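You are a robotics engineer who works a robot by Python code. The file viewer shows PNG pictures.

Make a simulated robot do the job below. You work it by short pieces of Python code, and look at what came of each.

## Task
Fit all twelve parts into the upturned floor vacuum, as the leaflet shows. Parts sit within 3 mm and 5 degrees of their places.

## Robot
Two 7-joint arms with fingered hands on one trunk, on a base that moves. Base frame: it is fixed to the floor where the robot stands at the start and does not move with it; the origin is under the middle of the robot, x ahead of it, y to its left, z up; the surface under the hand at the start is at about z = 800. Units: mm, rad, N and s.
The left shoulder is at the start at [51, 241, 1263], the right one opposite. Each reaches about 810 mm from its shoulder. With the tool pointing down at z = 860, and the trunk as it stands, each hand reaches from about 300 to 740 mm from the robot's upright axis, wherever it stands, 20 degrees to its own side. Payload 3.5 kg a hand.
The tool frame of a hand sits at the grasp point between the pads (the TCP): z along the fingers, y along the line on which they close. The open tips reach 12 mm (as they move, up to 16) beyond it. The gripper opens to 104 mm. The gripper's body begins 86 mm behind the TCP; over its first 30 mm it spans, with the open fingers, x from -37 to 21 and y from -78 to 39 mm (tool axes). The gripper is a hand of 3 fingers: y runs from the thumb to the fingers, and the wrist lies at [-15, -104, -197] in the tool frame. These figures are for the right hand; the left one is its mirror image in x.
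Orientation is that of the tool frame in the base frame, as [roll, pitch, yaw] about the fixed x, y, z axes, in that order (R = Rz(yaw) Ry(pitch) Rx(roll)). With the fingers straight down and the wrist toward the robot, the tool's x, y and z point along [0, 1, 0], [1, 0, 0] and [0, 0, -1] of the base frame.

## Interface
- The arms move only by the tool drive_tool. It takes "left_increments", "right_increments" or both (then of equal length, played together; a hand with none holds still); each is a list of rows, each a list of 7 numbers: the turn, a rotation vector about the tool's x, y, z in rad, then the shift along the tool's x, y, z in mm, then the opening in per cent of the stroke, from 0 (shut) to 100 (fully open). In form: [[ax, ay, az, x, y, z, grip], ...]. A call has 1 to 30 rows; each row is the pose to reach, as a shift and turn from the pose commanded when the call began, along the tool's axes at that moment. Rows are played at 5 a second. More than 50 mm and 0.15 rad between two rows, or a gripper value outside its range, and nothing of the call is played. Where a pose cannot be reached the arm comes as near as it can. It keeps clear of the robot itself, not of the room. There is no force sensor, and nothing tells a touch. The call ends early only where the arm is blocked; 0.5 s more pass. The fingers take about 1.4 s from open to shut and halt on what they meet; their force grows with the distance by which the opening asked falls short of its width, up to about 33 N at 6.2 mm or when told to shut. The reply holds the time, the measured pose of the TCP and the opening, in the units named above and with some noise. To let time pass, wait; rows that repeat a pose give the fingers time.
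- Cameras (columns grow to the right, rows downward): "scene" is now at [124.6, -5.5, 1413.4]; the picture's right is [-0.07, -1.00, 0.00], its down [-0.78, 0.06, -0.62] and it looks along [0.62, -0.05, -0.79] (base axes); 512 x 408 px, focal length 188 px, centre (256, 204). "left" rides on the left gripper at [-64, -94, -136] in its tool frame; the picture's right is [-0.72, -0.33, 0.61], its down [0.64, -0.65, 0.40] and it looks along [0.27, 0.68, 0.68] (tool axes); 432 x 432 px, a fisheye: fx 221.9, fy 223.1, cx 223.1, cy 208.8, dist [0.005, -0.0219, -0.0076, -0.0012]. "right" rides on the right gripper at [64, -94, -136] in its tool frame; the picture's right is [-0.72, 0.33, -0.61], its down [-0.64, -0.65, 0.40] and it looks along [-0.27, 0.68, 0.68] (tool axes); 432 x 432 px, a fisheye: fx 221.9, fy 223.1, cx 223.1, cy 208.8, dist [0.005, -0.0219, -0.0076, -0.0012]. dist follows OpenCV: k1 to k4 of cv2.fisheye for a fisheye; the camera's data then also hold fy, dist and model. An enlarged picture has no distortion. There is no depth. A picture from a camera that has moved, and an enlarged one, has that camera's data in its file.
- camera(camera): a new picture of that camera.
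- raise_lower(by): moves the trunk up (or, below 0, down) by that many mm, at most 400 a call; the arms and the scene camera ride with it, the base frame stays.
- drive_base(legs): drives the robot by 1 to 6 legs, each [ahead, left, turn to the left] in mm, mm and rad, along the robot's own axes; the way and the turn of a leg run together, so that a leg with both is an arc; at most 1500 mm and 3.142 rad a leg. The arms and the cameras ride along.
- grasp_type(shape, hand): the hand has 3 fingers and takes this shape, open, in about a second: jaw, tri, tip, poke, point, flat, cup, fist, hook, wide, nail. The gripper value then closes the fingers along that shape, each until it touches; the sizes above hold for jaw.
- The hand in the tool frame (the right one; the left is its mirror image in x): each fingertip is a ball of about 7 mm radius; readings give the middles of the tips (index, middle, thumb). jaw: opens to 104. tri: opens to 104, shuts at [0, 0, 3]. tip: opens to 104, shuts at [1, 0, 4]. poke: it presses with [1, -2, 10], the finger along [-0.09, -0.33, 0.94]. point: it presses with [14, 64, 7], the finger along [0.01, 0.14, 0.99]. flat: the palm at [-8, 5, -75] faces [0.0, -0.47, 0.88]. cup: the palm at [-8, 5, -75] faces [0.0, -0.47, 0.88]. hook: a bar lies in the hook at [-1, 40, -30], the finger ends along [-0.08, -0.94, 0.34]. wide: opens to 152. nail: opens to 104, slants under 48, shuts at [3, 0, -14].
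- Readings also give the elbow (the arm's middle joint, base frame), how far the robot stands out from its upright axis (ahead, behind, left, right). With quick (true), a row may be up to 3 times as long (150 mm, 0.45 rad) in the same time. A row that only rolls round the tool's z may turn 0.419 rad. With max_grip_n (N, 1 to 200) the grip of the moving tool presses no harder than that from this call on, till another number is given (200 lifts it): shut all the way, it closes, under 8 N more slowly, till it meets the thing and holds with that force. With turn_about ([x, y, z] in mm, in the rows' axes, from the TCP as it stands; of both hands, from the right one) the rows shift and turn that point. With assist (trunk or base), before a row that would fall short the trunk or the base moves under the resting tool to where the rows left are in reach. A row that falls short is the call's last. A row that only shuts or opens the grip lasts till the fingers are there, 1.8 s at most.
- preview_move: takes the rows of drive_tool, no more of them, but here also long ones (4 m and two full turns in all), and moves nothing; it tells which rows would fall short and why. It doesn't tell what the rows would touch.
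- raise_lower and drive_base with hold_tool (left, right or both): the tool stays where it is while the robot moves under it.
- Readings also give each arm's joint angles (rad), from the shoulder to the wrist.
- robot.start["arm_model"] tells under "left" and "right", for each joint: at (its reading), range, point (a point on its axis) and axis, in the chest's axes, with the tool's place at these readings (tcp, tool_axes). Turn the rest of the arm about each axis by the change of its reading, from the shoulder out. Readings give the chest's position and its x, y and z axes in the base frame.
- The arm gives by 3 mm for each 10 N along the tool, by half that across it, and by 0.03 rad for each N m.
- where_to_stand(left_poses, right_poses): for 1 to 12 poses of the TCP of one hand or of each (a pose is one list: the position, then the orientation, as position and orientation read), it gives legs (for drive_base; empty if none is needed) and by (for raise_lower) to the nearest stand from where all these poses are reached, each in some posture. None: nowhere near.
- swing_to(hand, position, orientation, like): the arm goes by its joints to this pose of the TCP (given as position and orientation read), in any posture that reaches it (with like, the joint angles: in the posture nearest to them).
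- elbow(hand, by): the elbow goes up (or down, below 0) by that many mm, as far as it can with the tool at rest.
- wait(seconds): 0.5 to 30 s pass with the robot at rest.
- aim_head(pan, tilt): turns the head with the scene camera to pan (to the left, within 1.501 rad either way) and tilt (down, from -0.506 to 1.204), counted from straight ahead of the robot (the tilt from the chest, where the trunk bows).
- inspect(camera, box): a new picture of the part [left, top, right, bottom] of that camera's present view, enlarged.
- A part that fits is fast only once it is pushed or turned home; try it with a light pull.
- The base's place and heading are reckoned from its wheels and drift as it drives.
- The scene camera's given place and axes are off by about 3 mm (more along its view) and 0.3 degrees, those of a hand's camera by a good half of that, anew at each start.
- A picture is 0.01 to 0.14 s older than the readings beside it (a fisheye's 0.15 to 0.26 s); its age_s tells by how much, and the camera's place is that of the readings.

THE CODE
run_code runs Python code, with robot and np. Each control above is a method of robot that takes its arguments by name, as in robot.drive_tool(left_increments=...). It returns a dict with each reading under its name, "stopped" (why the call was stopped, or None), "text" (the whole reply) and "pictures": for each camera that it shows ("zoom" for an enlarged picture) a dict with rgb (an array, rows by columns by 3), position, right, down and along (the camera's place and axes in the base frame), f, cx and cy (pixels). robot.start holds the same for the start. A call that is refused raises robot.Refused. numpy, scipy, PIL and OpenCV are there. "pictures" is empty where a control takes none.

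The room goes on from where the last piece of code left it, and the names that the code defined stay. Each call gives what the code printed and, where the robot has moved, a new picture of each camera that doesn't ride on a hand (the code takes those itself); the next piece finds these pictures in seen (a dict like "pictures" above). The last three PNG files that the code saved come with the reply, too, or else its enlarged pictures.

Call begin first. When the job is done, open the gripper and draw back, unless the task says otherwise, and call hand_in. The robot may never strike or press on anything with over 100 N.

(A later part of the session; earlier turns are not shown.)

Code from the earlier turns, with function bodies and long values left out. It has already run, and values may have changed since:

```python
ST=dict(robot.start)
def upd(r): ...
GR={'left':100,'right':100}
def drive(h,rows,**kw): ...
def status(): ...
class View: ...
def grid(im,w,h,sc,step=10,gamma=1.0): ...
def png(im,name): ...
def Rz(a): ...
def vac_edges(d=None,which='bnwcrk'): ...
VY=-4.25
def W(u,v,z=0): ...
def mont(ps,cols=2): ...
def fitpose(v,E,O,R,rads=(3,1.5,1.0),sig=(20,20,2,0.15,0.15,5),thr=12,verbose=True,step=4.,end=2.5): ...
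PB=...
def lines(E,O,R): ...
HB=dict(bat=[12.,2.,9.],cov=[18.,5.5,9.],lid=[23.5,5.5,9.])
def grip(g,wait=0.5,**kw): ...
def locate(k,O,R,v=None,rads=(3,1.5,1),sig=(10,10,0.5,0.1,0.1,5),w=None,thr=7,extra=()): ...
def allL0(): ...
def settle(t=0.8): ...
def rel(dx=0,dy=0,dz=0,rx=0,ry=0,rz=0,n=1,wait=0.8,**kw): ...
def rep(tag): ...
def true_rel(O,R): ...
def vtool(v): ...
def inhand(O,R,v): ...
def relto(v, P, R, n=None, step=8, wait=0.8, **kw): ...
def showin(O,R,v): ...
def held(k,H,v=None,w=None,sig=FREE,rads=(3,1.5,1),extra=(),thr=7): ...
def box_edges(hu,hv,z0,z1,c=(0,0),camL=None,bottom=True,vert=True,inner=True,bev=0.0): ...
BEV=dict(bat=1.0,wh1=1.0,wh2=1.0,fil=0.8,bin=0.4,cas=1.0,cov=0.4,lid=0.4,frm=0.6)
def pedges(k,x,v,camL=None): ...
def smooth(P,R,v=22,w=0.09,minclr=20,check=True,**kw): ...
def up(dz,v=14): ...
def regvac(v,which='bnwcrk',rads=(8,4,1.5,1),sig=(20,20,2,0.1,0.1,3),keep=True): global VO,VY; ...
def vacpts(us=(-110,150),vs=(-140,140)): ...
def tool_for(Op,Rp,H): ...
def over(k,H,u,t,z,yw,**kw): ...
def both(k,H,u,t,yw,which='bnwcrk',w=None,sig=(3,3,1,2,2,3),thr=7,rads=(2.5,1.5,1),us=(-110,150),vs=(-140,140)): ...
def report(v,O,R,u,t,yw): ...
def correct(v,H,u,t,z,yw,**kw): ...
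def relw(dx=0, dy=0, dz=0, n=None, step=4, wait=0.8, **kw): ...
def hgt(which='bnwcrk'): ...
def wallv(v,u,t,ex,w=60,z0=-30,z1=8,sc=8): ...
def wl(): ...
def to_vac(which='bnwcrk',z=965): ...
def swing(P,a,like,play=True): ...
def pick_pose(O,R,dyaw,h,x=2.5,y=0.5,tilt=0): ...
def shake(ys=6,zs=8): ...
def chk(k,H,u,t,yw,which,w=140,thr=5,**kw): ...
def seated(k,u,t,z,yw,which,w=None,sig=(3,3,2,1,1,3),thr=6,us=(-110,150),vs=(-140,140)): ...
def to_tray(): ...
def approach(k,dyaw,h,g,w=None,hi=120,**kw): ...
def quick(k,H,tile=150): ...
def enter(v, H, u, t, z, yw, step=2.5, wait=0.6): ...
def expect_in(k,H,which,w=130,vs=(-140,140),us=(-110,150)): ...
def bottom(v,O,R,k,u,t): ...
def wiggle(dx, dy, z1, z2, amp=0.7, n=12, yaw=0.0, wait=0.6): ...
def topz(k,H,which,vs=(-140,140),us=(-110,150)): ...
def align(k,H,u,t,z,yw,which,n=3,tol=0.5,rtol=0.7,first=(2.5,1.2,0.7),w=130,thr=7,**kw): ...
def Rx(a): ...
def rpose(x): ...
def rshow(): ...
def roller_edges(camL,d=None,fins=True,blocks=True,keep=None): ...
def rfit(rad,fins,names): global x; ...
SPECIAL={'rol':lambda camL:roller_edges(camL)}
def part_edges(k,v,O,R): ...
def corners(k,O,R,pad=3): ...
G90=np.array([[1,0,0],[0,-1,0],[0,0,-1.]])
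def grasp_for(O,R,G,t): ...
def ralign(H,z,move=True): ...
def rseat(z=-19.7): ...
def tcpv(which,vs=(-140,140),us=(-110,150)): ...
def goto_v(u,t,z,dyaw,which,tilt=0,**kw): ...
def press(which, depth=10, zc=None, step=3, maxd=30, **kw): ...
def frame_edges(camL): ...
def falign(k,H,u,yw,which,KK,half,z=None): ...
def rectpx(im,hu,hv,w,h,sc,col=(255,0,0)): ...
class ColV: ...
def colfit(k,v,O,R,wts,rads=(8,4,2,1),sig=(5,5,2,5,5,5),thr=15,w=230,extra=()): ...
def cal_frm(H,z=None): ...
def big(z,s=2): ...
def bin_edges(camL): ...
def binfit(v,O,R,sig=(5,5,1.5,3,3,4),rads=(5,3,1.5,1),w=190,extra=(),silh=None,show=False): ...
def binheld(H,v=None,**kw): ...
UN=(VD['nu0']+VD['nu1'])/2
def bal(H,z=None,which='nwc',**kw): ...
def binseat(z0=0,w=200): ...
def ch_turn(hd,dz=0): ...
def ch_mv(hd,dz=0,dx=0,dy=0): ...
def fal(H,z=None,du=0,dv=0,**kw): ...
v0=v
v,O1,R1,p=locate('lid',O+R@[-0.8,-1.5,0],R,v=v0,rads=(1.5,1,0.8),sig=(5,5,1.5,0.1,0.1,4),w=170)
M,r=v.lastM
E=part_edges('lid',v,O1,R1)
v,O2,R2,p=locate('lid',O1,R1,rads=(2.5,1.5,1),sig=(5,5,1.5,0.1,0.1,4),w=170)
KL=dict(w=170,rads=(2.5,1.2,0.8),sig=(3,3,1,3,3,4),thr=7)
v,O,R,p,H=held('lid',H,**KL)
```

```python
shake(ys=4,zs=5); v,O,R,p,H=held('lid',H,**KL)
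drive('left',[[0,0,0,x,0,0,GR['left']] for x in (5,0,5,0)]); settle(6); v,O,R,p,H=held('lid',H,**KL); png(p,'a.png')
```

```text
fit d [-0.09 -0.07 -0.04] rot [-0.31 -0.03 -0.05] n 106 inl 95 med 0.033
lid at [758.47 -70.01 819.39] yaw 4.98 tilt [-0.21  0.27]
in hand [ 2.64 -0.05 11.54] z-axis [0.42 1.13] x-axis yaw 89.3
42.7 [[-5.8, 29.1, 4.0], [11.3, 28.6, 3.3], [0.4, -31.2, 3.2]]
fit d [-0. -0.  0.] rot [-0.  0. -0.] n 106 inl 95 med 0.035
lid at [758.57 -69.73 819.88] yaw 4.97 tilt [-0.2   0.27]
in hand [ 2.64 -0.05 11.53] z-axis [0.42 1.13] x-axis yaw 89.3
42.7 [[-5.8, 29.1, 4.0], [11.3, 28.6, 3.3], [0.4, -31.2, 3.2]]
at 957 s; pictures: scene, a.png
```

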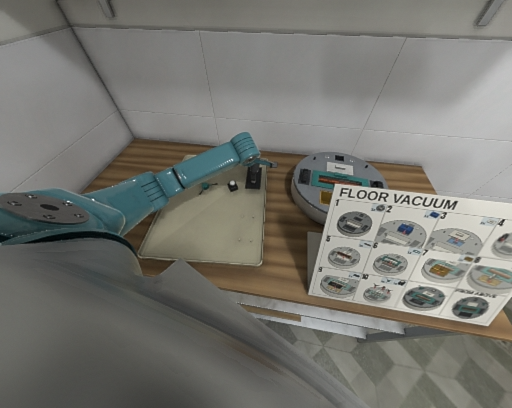

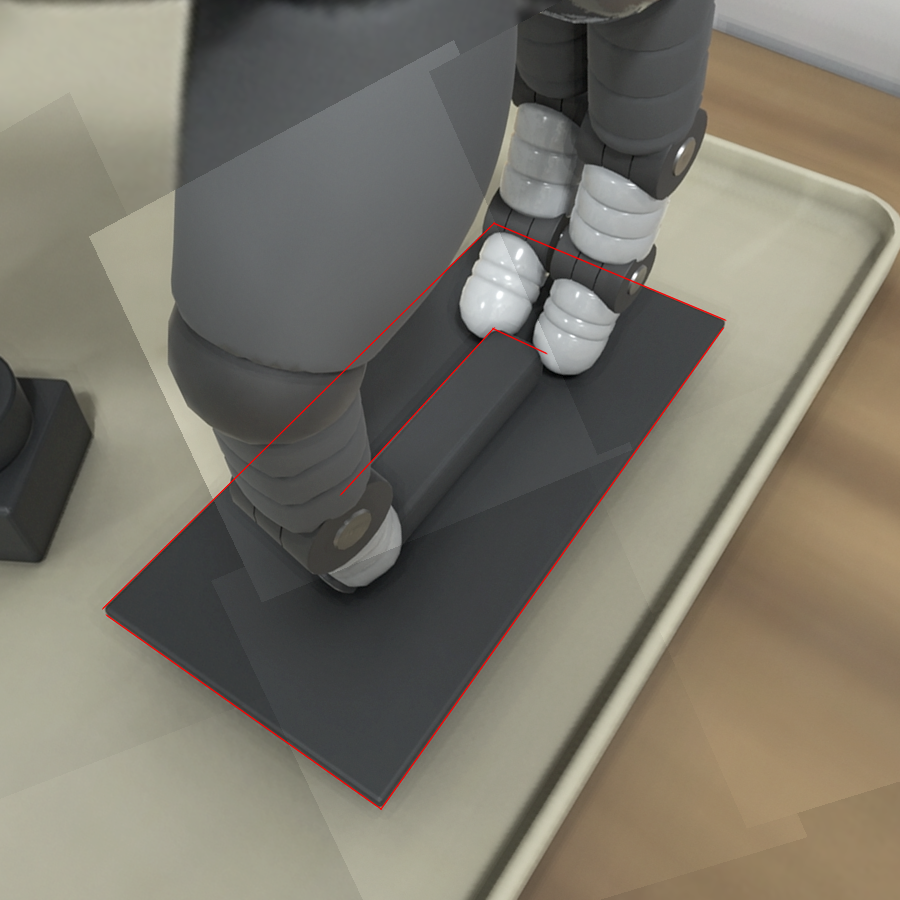

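```python
def lid_edges(camL):
    x=PB['lid']; return [(a,b,n,1) for a,b,n,p in box_edges(x[4],x[5],-x[6],0,camL=camL,vert=False,inner=False,bev=BEV['lid'])]
SPECIAL['lid']=lid_edges
up(130,v=20); v=to_vac('nwc',z=960)
v,O,R,p,H=held('lid',H,**KL)
P1=tool_for(W(UN,0,75),Rz(VY-90),H)
smooth([690,-325,960],P1[1]); smooth(*P1); settle()
v=View(vacpts(),tile=130); regvac(v,'nwc',rads=(3,1.5,1))
over('lid',H,UN,0,25,-90); settle()
def lal(H,z=None,which='nwc',**kw):
    v=View(); p_,Rt=vtool(v); v.add(corners('lid',p_+Rt@H[0],Rt@H[1]),90); v.add(vacpts(),130); Ov,Rv=regvac(v,which,rads=(2,1.2,0.8))
    K=dict(KL); K.update(w=200,rads=(1.5,1,0.8),sig=(1,1,0.3,1,1,2)); K.update(kw)
    v,O,R,p,H=held('lid',H,v=v,extra=[(lines(vac_edges(),Ov,Rv),(0,255,0))],**K); e,er=report(v,O,R,UN,0,-90)
    return v,p,H
v,p,H=lal(H); png(p,'a.png')
```

```text
TCP [759.1 -72.4 960.9] yaw 4.31 tilt [1.22 0.21] open 42.7 | q [ 0.95  0.77 -0.56  1.77  0.49 -1.68  0.94] elb [500.0, 141.9, 1048.2] clr [175.78 147.28 117.89]
TCP [616.3 154.5 960.7] yaw -14.6 tilt [-0.32  0.03] open 42.4 | q [ 0.45  2.22 -0.94  2.21  1.11 -0.26  0.97] elb [328.7, 281.6, 1345.1] clr [370.51 147.4  261.86]
base [85.6, -151.3, -1.042] None
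TCP [ 694.8 -197.2  960.2] yaw -48.98 tilt [-0.17  0.2 ] open 42.2 | q [ 0.45  2.22 -0.93  2.21  1.11 -0.26  0.98] elb [529.2, 70.6, 1343.9] clr [105.84 147.   201.83]
fit d [-0.09  0.63  0.15] rot [ 0.08  0.05 -0.09] n 190 inl 157 med 0.094
vac [ 722.99 -372.04  874.13] -5.69
fit d [ 0.58  0.05 -0.7 ] rot [ 0.81 -0.65  0.45] n 64 inl 63 med 0.015
lid at [ 697.13 -195.36  949.18] yaw -47.81 tilt [ 0.7  -1.62]
in hand [ 3.1   0.3  12.23] z-axis [-0.58  1.31] x-axis yaw 88.82
42.2 [[-6.2, 27.7, 4.2], [11.3, 28.6, 3.3], [0.4, -31.2, 3.2]]
TCP [ 690.3 -325.   959.8] yaw -96.69 tilt [-0.77 -1.16] open 42.1 | q [-0.36  2.39 -0.37  1.76  0.55  0.54  1.26] elb [575.3, -89.7, 1357.1] clr [110.69 144.35 177.02]
TCP [ 639.5 -363.9  962.2] yaw -96.98 tilt [-0.58 -1.  ] open 42.2 | q [-0.36  2.42 -0.24  1.91  0.53  0.35  1.35] elb [572.4, -98.4, 1365.1] clr [ 54.38 146.31 229.32]
fit d [-0.02 -2.15 -0.56] rot [ 0.05 -0.03 -0.01] n 152 inl 141 med 0.055
vac [ 722.97 -374.19  873.42] -5.7
TCP [ 641.4 -364.3  910.4] yaw -96.98 tilt [-0.6  -1.12] open 42.2 | q [-0.52  2.3  -0.13  1.87  0.51  0.26  1.27] elb [594.3, -99.2, 1322.3] clr [ 49.45  95.16 226.56]
fit d [ 0.91  0.15 -0.47] rot [ 0.07 -0.02  0.08] n 134 inl 126 med 0.037
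vac [ 723.88 -374.04  873.51] -5.61
fit d [ 0.29  0.46 -0.04] rot [-0.07  0.12  0.34] n 49 inl 43 med 0.028
lid at [ 644.82 -363.68  898.59] yaw -95.56 tilt [ 0.04 -0.09]
in hand [ 3.33 -0.2  12.26] z-axis [-0.47  1.22] x-axis yaw 88.48
42.2 [[-6.2, 27.7, 4.2], [11.3, 28.6, 3.3], [0.4, -31.2, 3.2]]
>>> part offset (u,v) and top height [ 0.6   2.6  25.09] rot [0.02 0.06 0.05]
at 975 s; pictures: scene, a.png
```

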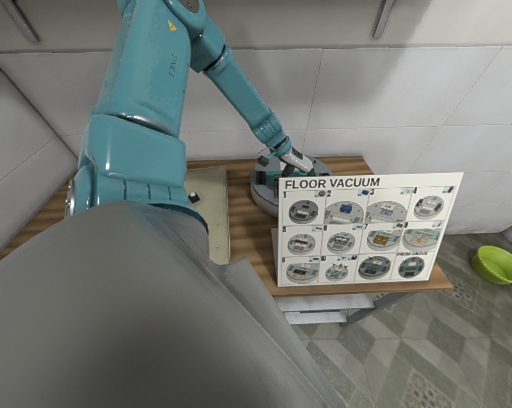

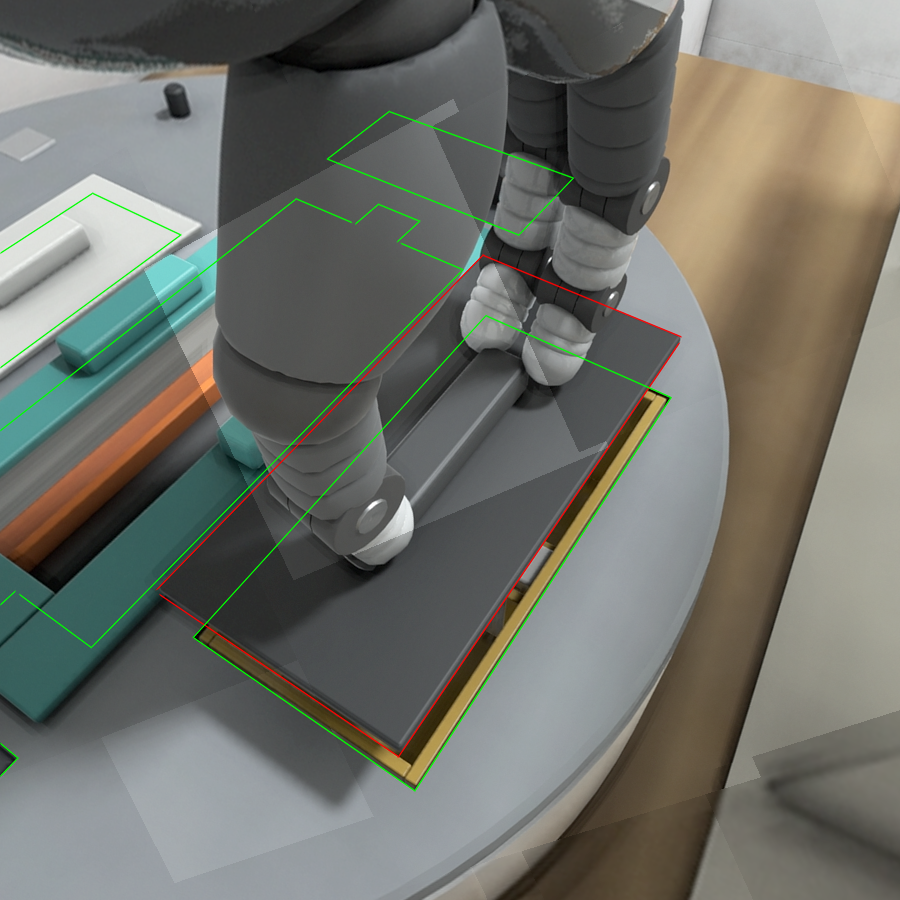

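```python
r=upd(robot.aim_head(pan=1.0,tilt=-0.1)); settle(0.5); pc=robot.camera(camera='scene')['pictures']['scene']; png(big(pc,2),'b.png'); scn=pc
upd(robot.aim_head(pan=1.0,tilt=0.85))
correct(v,H,UN+0.15,-0.35,11,-89.75,wait=0.8,n=4)
v,p,H=lal(H); png(p,'a.png')
```

```text
rel [-0.26  2.67 14.16] [-0.02  0.06 -0.2 ]
fit d [-0.1  -0.14 -1.51] rot [ 0.06  0.06 -0.04] n 133 inl 112 med 0.036
vac [ 723.78 -374.18  872.47] -5.66
fit d [0.04 1.04 0.15] rot [-0.49  0.36 -0.17] n 78 inl 73 med 0.027
lid at [ 643.32 -365.82  883.65] yaw -95.27 tilt [0.51 0.4 ]
in hand [ 3.25 -1.24 12.09] z-axis [-0.17  0.7 ] x-axis yaw 88.66
42.2 [[-6.2, 27.7, 4.2], [11.3, 28.6, 3.3], [0.4, -31.2, 3.2]]
>>> part offset (u,v) and top height [-0.61  0.4  11.08] rot [-0.5   0.41  0.38]
at 981 s; pictures: scene, b.png, a.png
```

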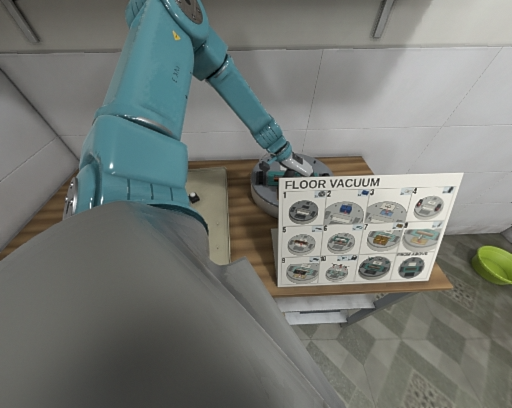

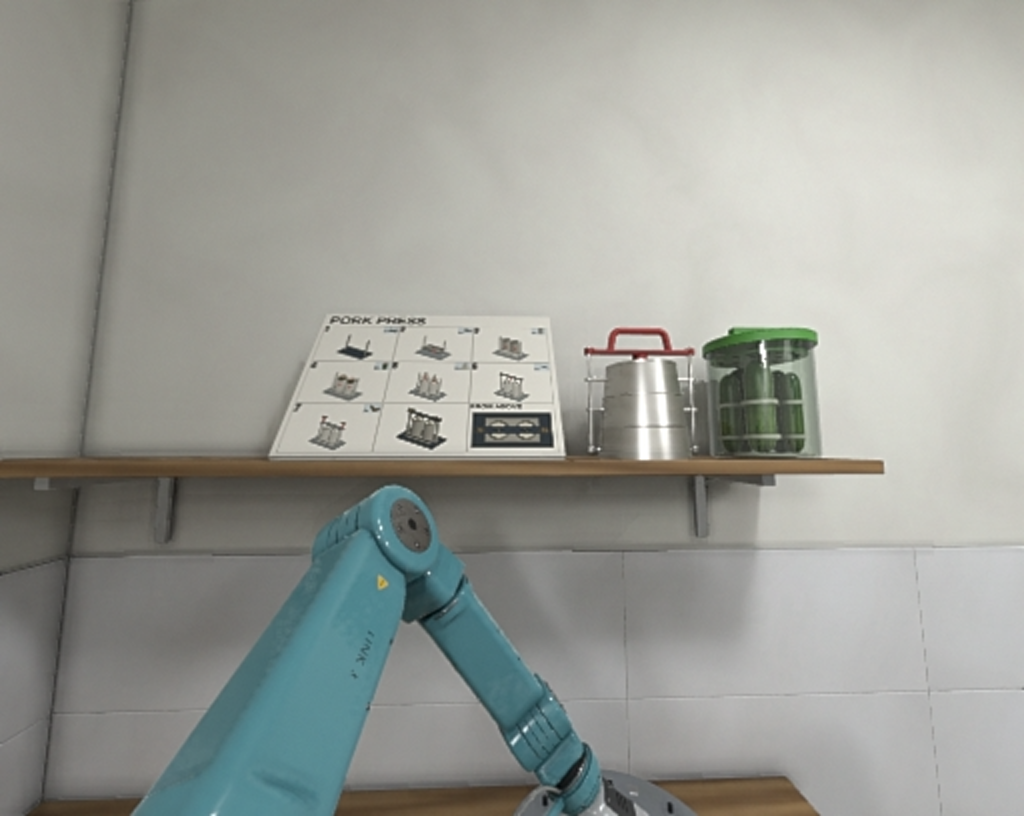

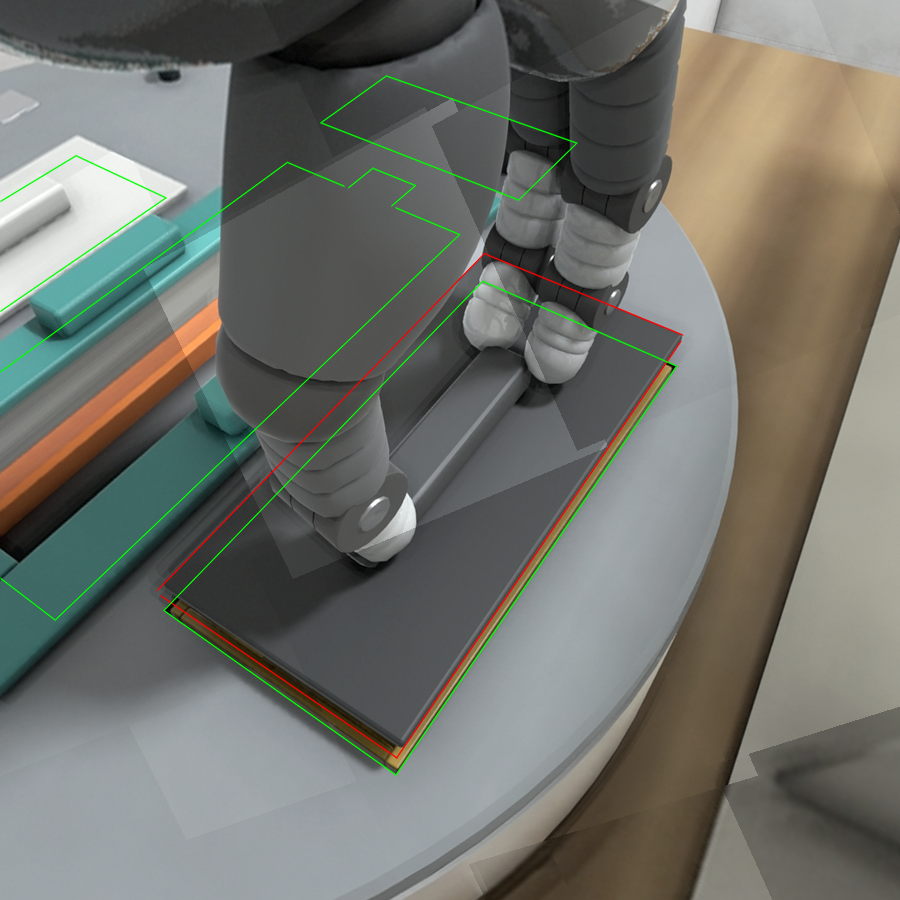

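```python
p_,Rt=vtool(v)
def mkH(t,zx,zy,yw):
    R0=Rz(yw)@G90  # part x-axis yaw in the tool frame, z pointing back
    z=np.array([np.radians(zx),np.radians(zy),-1.]); z/=np.linalg.norm(z); x=R0[:,0]-z*(R0[:,0]@z); x/=np.linalg.norm(x)
    return np.array(t,float),np.column_stack([x,np.cross(z,x),z])
H=mkH((3.2,-0.2,12.0),-0.3,1.2,88.6)
O=p_+Rt@H[0]; R=Rt@H[1]
O,R=fitpose(v,part_edges('lid',v,O,R),O,R,rads=(0.7,0.5),sig=(0.5,0.5,0.3,0.5,0.5,1),thr=4,step=3); report(v,O,R,UN,0,-90); showin(O,R,v)
L=[(lines(part_edges('lid',v,O,R),O,R),(255,0,0)),(lines(vac_edges(which='n'),*v.vac),(0,255,0))]
png(mont([v.persp(O+R@[-52,-22,-3],45,600,gamma=0.6,lines=L),v.persp(O+R@[55,-22,-3],45,600,gamma=0.6,lines=L),v.persp(O+R@[-52,22,-3],45,600,gamma=0.6,lines=L),v.persp(O+R@[-52,-22,-3],45,600,gamma=0.6)]),'a.png')
```

```text
fit d [ 0.13  0.51 -0.16] rot [-0.15  0.1   0.05] n 69 inl 66 med 0.022
>>> part offset (u,v) and top height [-0.6  -0.11 11.03] rot [-0.16  0.35  0.5 ]
in hand [ 3.27 -0.73 12.15] z-axis [-0.22  1.04] x-axis yaw 88.54
at 981 s; pictures: a.png
```

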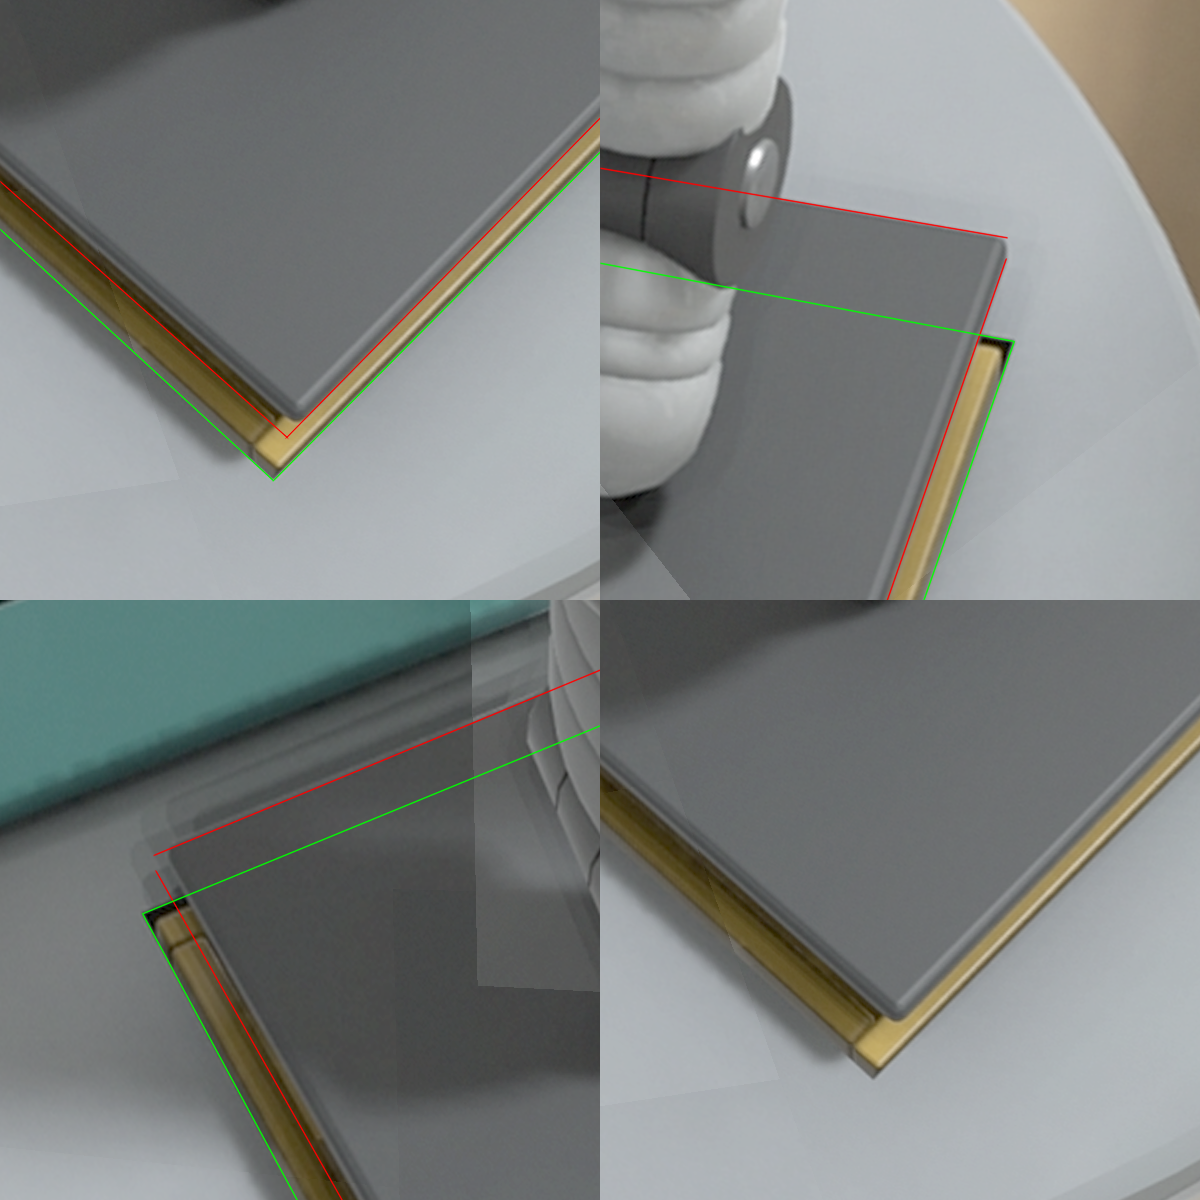

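```python
def lidfit(v,O,R,rads=(2,1.2,0.8),sig=(2,2,1,1,1,2)):
    cv_=ColV(v,(2.5,0,-1.5),20)
    O,R=fitpose(cv_,part_edges('lid',v,O,R),O,R,rads=rads,sig=sig,thr=10,step=3); report(v,O,R,UN,0,-90); H=showin(O,R,v)
    L=[(lines(part_edges('lid',v,O,R),O,R),(255,0,0)),(lines(vac_edges(which='n'),*v.vac),(0,255,0))]
    return H,mont([v.persp(O+R@[-52,-22,-3],45,600,gamma=0.6,lines=L),v.persp(O+R@[55,-22,-3],45,600,gamma=0.6,lines=L),v.persp(O+R@[-52,22,-3],45,600,gamma=0.6,lines=L),v.persp(O,190,600,gamma=0.7)])
H,im=lidfit(v,O+R@[0.8,0,0],R); png(im,'a.png')
```

```text
fit d [0.02 1.36 0.3 ] rot [-0.06  0.29 -0.03] n 72 inl 65 med 0.02
>>> part offset (u,v) and top height [-0.71  0.45 11.34] rot [-0.24  0.64  0.47]
in hand [ 3.15 -1.27 11.83] z-axis [0.07 0.95] x-axis yaw 88.58
at 981 s; pictures: a.png
```

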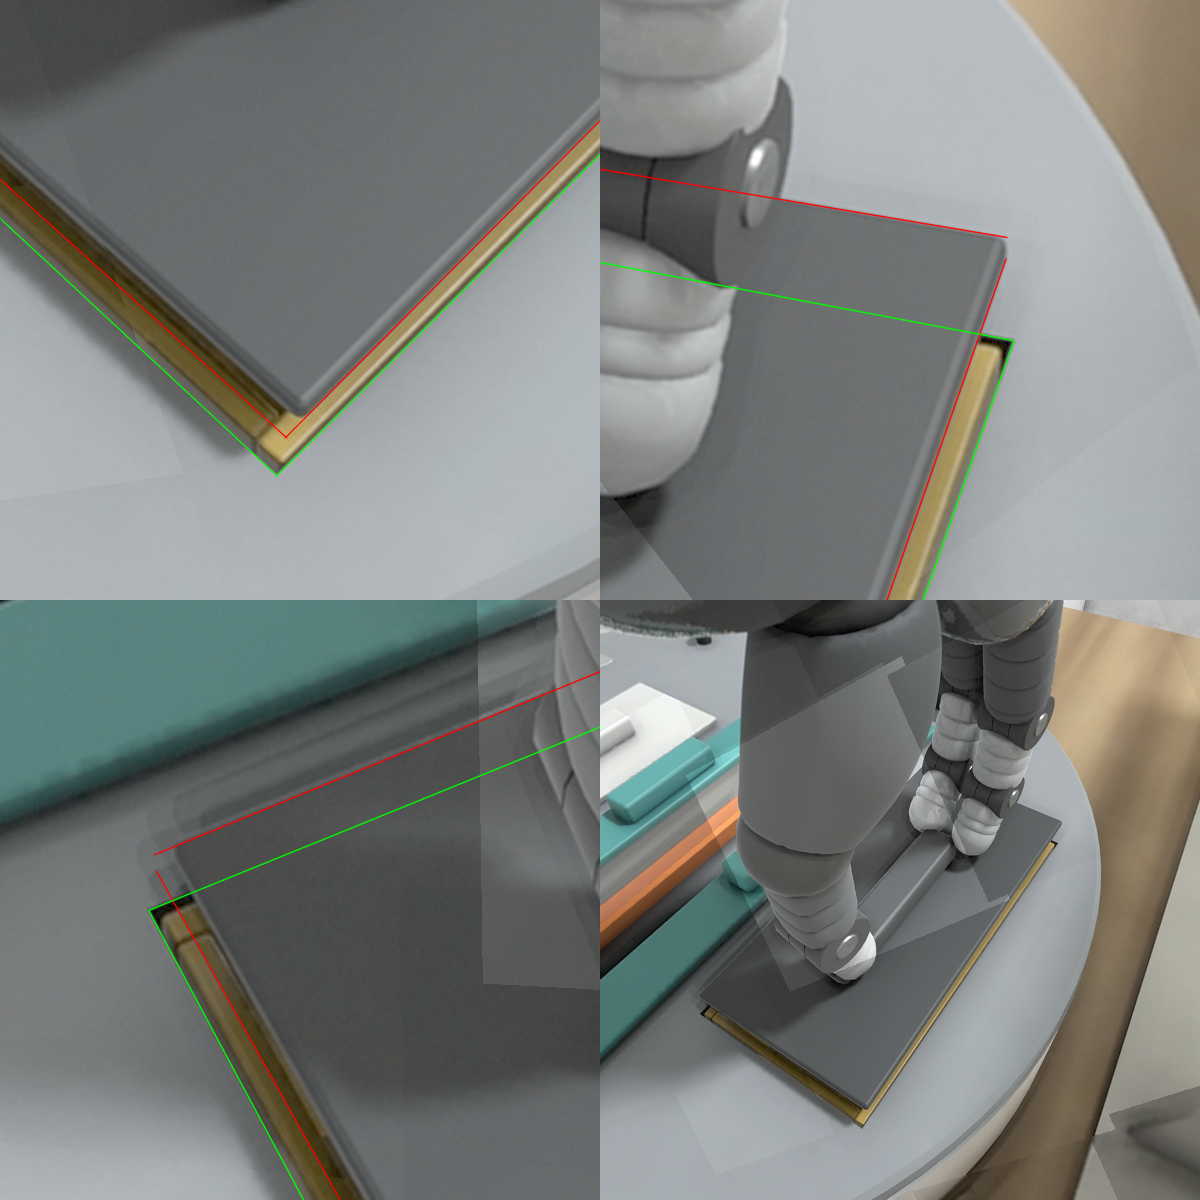

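```python
class FunV(ColV):
    def __init__(s,v,f): s.v=v; s.fn=f
    def sample(s,X):
        a=s.v.sample(X); c=np.where(a.sum(-1)<1,0,s.fn(a)); return np.stack([c]*3,-1)
def lidfit(v,O,R,rads=(2,1.2,0.8),sig=(2,2,1,1,1,2)):
    cv_=FunV(v,lambda a:40+250*np.clip((a[...,0]-a[...,2])/(a[...,0]+a[...,2]+8),0,0.35)+0.7*np.where(a[...,0]-a[...,2]<8,a[...,1],60))
    O,R=fitpose(cv_,part_edges('lid',v,O,R),O,R,rads=rads,sig=sig,thr=10,step=3); report(v,O,R,UN,0,-90); H=showin(O,R,v)
    L=[(lines(part_edges('lid',v,O,R),O,R),(255,0,0)),(lines(vac_edges(which='n'),*v.vac),(0,255,0))]
    return H,mont([v.persp(O+R@[-52,-22,-3],45,600,gamma=0.6,lines=L),v.persp(O+R@[55,-22,-3],45,600,gamma=0.6,lines=L),v.persp(O+R@[-52,22,-3],45,600,gamma=0.6,lines=L),v.persp(O,190,600,gamma=0.7)])
H,im=lidfit(v,O+R@[0.8,0,0],R); png(im,'a.png')
```

```text
fit d [ 0.09 -0.17 -0.23] rot [ 0.46 -0.5   0.1 ] n 69 inl 69 med 0.018
>>> part offset (u,v) and top height [-0.48 -1.07 10.8 ] rot [ 0.35 -0.1   0.6 ]
in hand [ 3.41  0.23 12.4 ] z-axis [-0.66  1.56] x-axis yaw 88.44
at 981 s; pictures: a.png
```

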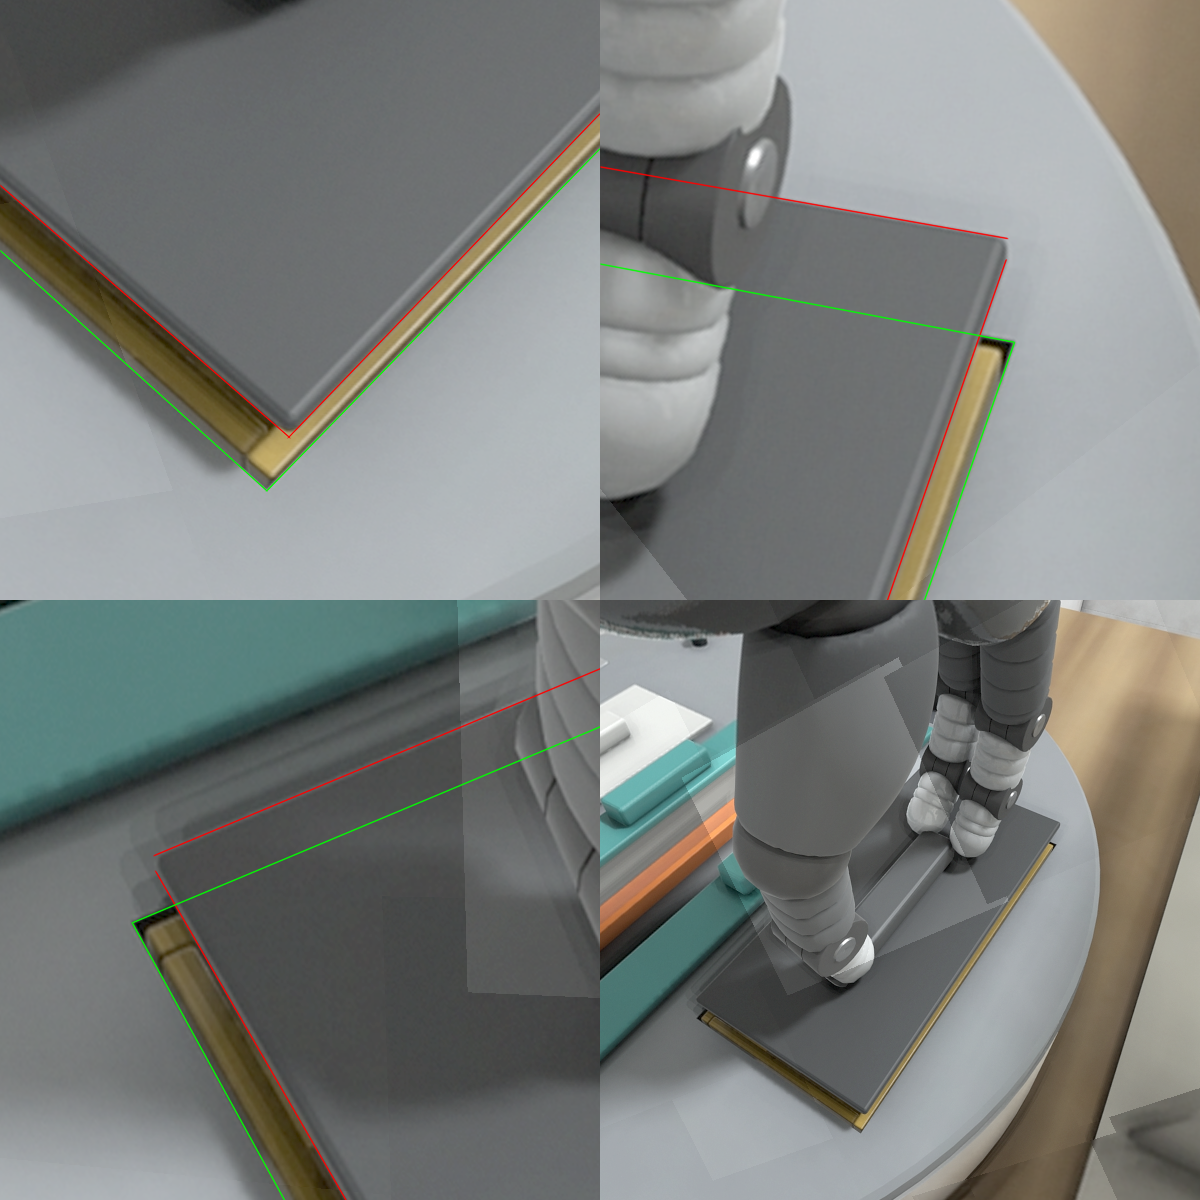

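```python
def lal2(H):
    v=View(); p_,Rt=vtool(v); v.add(corners('lid',p_+Rt@H[0],Rt@H[1]),90); v.add(vacpts(),130); regvac(v,'nwc',rads=(2,1.2,0.8))
    H,im=lidfit(v,p_+Rt@H[0],Rt@H[1],rads=(1.2,0.8),sig=(1,1,0.5,1,1,2)); print(ST['left_opening'],'TCP z',(p_-v.vac[0])[2]); return v,im,H
rel(rz=0.3,wait=0.5)
wiggle(0.6,0.7,2,7,amp=0.5,n=12,yaw=0.4)
v,im,H2=lal2(H); png(im,'a.png')
```

```text
fit d [-0.2  -0.27 -0.89] rot [ 0.06  0.01 -0.01] n 131 inl 116 med 0.036
vac [ 723.57 -374.45  873.09] -5.67
fit d [ 0.12  0.01 -0.16] rot [0.01 0.15 0.11] n 73 inl 73 med 0.018
>>> part offset (u,v) and top height [ 0.63 -0.58  3.46] rot [ 0.47 -0.    0.2 ]
in hand [ 3.53  0.21 12.56] z-axis [-0.51  1.55] x-axis yaw 88.33
42.0 TCP z 16.074477864384903
at 986 s; pictures: scene, a.png
```

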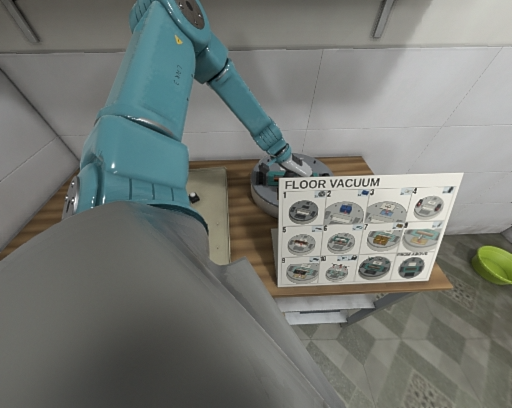

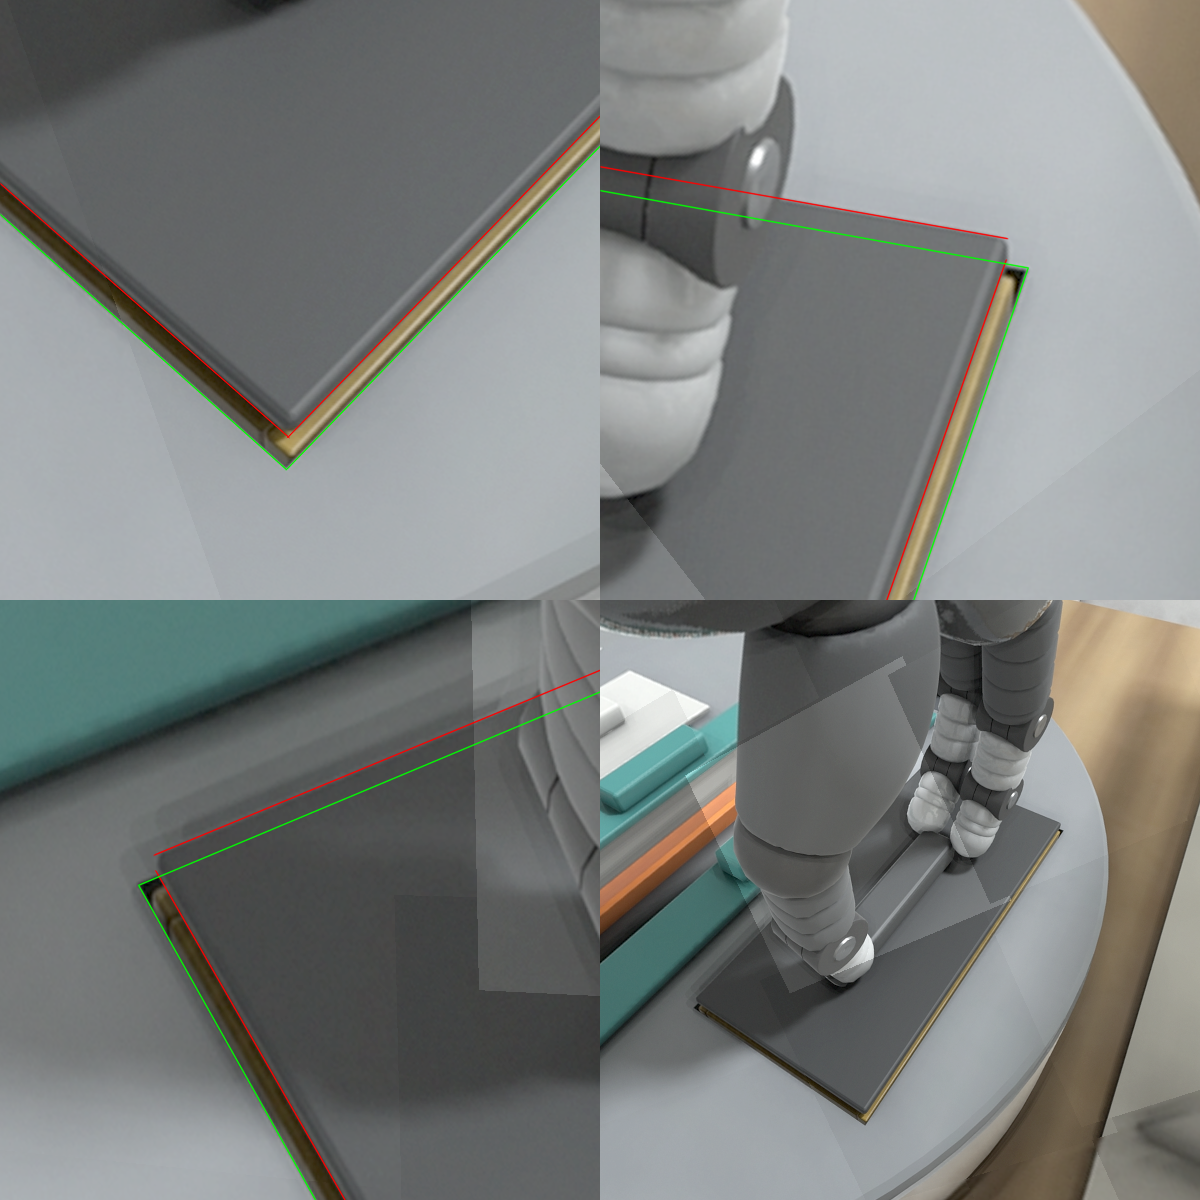

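```python
relw(dx=-0.3,dy=0.2,dz=-2,wait=0.5)
t=press('wc',depth=8,zc=13,maxd=14)
v,t=tcpv('wc'); relw(dz=2.5,step=1,wait=0.8); v,t=tcpv('wc')
v=View(); v.add(corners('lid',W(UN,0,2),Rz(VY-90)),90); v.add(vacpts(),130); Ov,Rv=regvac(v,'wc',rads=(2,1.2,0.8))
O=Ov+Rv@[UN+0.2,-0.3,1.7]; R=Rv@Rz(-89.8); L=[(lines(part_edges('lid',v,O,R),O,R),(255,0,0))]
png(mont([v.persp(O+R@[-52,-22,-3],45,600,gamma=0.6,lines=L),v.persp(O+R@[55,-22,-3],45,600,gamma=0.6,lines=L),v.persp(O+R@[-52,22,-3],45,600,gamma=0.6,lines=L),v.persp(O,190,600,gamma=0.7)]),'a.png')
```

```text
TCP in vac [-83.62   0.52  15.5 ] vac [ 723.87 -374.78] -5.54 41.5 [[-6.2, 27.7, 4.2], [11.3, 28.6, 3.3], [0.4, -31.2, 3.2]]
cmd 12.5 TCP in vac [-83.56   0.33  14.74] vac [ 724.42 -374.55] -5.62 42.0 [[-6.2, 27.7, 4.2], [11.3, 28.6, 3.3], [0.4, -31.2, 3.2]]
cmd 9.5 TCP in vac [-83.69  -0.09  14.92] vac [ 723.97 -373.81] -5.68 42.2 [[-7.0, 26.8, 4.1], [11.3, 28.6, 3.3], [0.4, -31.2, 3.2]]
cmd 6.5 TCP in vac [-83.81  -0.27  14.79] vac [ 723.93 -373.81] -5.67 42.5 [[-7.0, 26.8, 4.1], [11.3, 28.6, 3.3], [0.4, -31.2, 3.2]]
TCP in vac [-84.07   0.14  15.07] vac [ 723.76 -374.34] -5.69 42.2 [[-7.0, 26.8, 4.1], [11.3, 28.6, 3.3], [0.4, -31.2, 3.2]]
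TCP in vac [-84.23   0.26  16.41] vac [ 724.33 -374.19] -5.7 41.5 [[-7.0, 26.8, 4.1], [11.1, 28.9, 4.3], [0.4, -31.2, 3.2]]
fit d [ 0.57  0.16 -0.9 ] rot [ 0.   -0.   -0.02] n 84 inl 74 med 0.056
vac [ 724.15 -374.29  873.08] -5.69
at 994 s; pictures: scene, a.png
```

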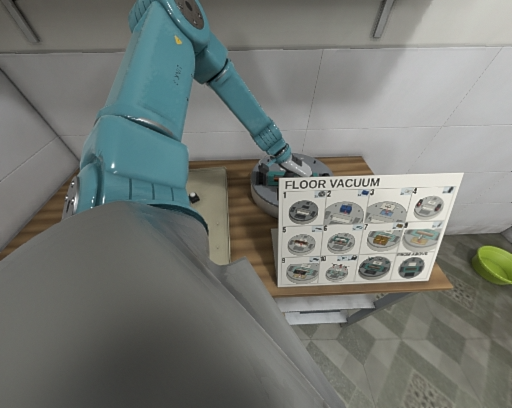

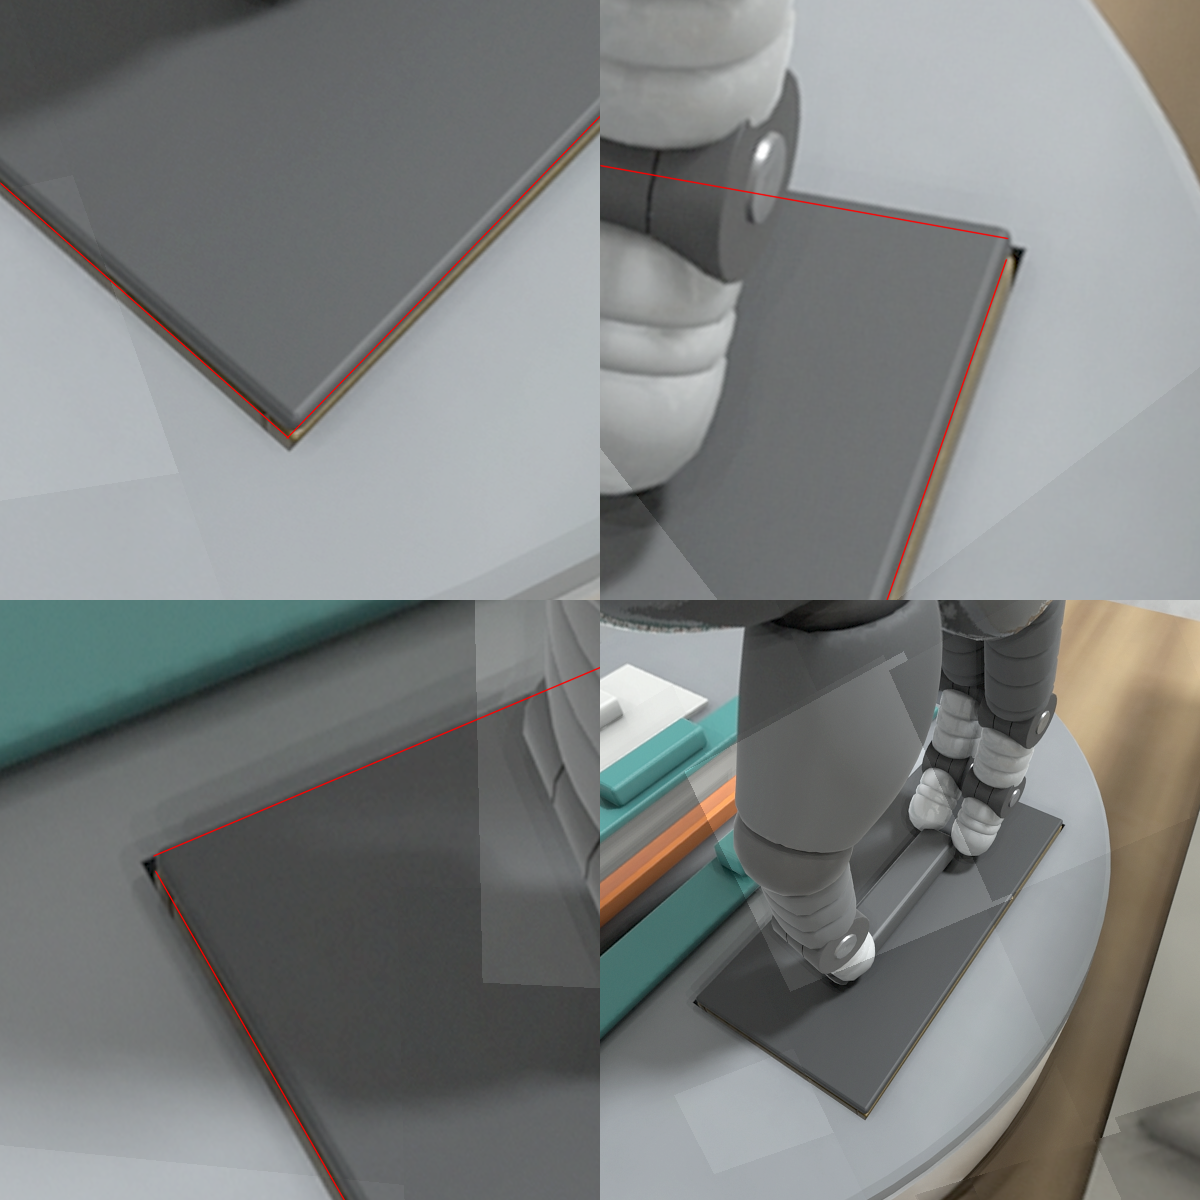

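```python
def lidseat(show=False):
    v=View(); v.add(corners('lid',W(UN,0,2),Rz(VY-90)),90); v.add(vacpts(),130); Ov,Rv=regvac(v,'wc',rads=(2,1.2,0.8))
    O=Ov+Rv@[UN+0.2,-0.3,2.2]; R=Rv@Rz(-89.8); L=[(lines(part_edges('lid',v,O,R),O,R),(255,0,0))]
    print('TCP',Rv.T@(vtool(v)[0]-Ov))
    return v,mont([v.persp(O+R@[-56,-24,-3],24,400,gamma=0.6),v.persp(O+R@[57,-24,-3],24,400,gamma=0.6),v.persp(O+R@[-56,24,-3],24,400,gamma=0.6)],3)
v,i1=lidseat()
relw(dz=-6,step=1.5,wait=0.6); v,i2=lidseat()
relw(dz=8,step=1.5,wait=0.8); v,i3=lidseat()
relw(dz=-4,step=1.5,wait=0.6)
png(np.vstack([i1,i2,i3]),'a.png')
```

```text
fit d [-0.   0.  -0.9] rot [-0.   -0.01  0.  ] n 84 inl 73 med 0.063
vac [ 724.14 -374.29  873.08] -5.69
TCP [-84.06   0.39  16.07]
fit d [ 0.02  0.2  -0.42] rot [-0.02 -0.03  0.05] n 79 inl 70 med 0.041
vac [ 724.16 -374.08  873.57] -5.63
TCP [-83.98  -0.    14.65]
fit d [-0.04 -0.18 -2.08] rot [-0.02 -0.02 -0.13] n 84 inl 73 med 0.043
vac [ 724.12 -374.26  871.9 ] -5.76
TCP [-83.67  -0.11  20.96]
at 1000 s; pictures: scene, a.png
```

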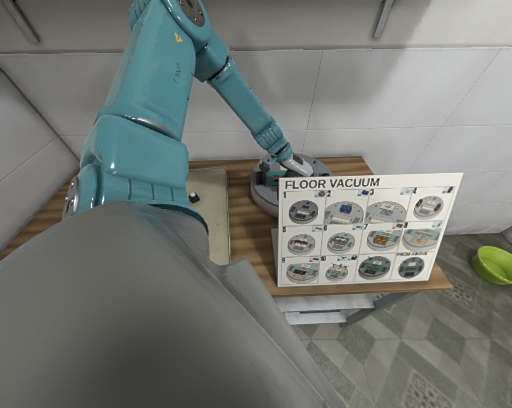

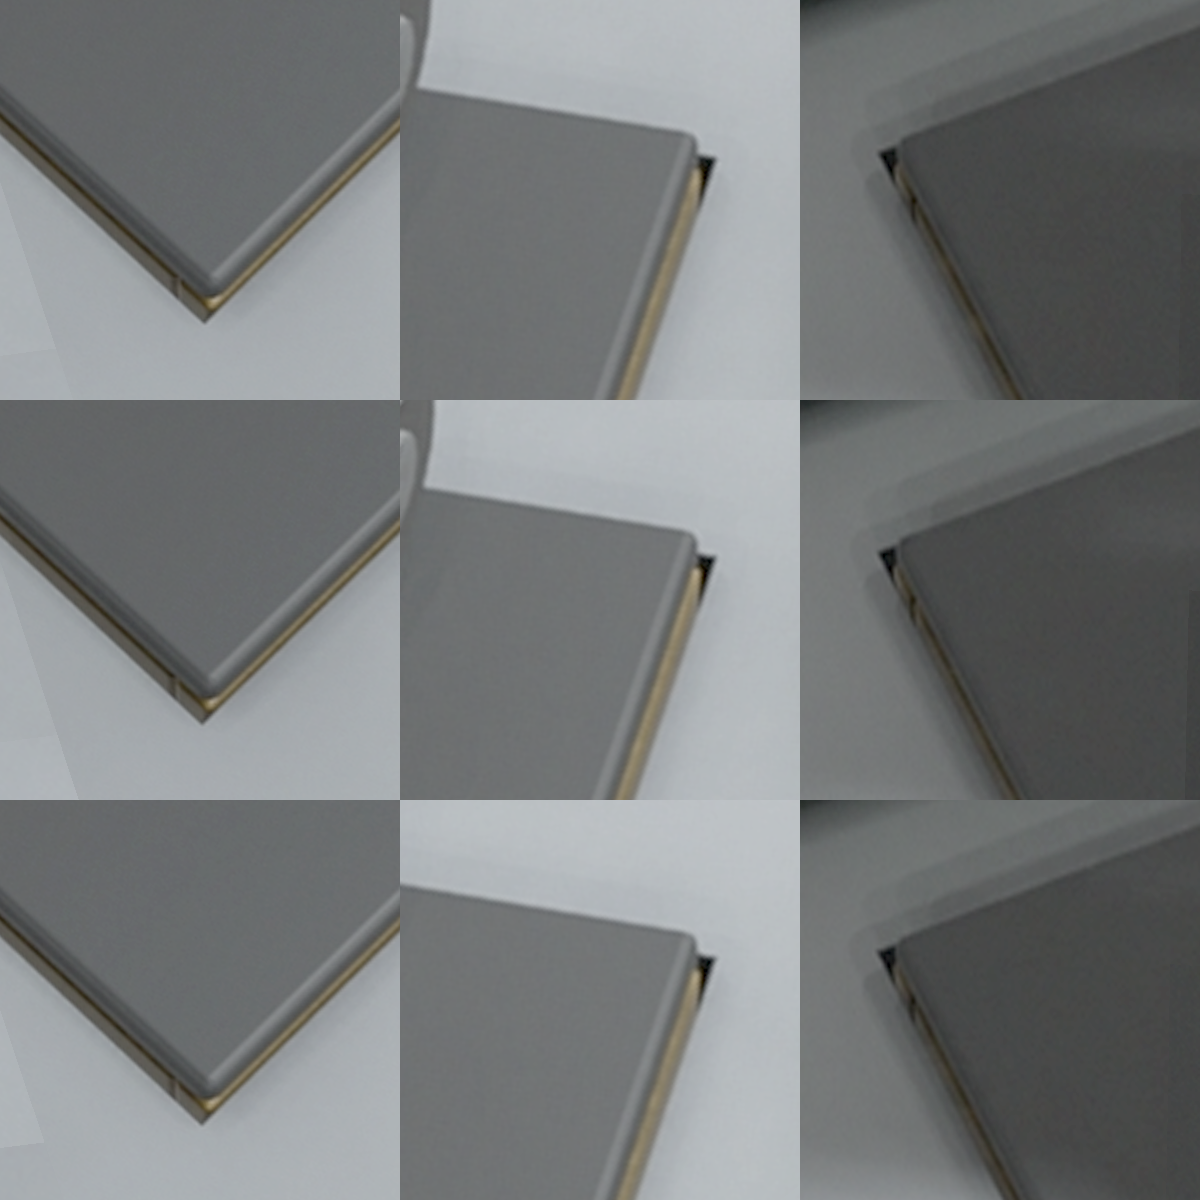

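```python
print(ST['left_opening'],ST['left_fingertips'])
relw(dz=4,step=2,wait=0.5); grip(60); relw(dz=70,step=8)
v=View(vacpts(),tile=110); Ov,Rv=regvac(v,'wc',rads=(3,1.5,1))
png(v.persp(Ov+Rv@[-20,0,0],330,1000,gamma=0.8),'a.png'); status()
```

```text
37.0 [[-5.5, 24.1, 3.8], [10.0, 24.1, 4.5], [0.3, -25.9, 3.3]]
grip 60 open 61.5 [[-6.0, 38.0, 3.8], [11.2, 39.1, 3.9], [0.5, -40.0, 2.6]]
fit d [0.55 1.36 0.4 ] rot [-0.04 -0.07  0.07] n 104 inl 93 med 0.038
vac [ 724.67 -372.9   874.38] -5.69
TCP [ 640.  -366.7  961.4] yaw -97.09 tilt [-0.78 -1.15] open 61.6 | q [-0.37  2.42 -0.23  1.9   0.53  0.36  1.35] elb [570.9, -102.1, 1362.5] clr [ 55.06 146.52 227.96]
at 1006 s; pictures: scene, a.png
```

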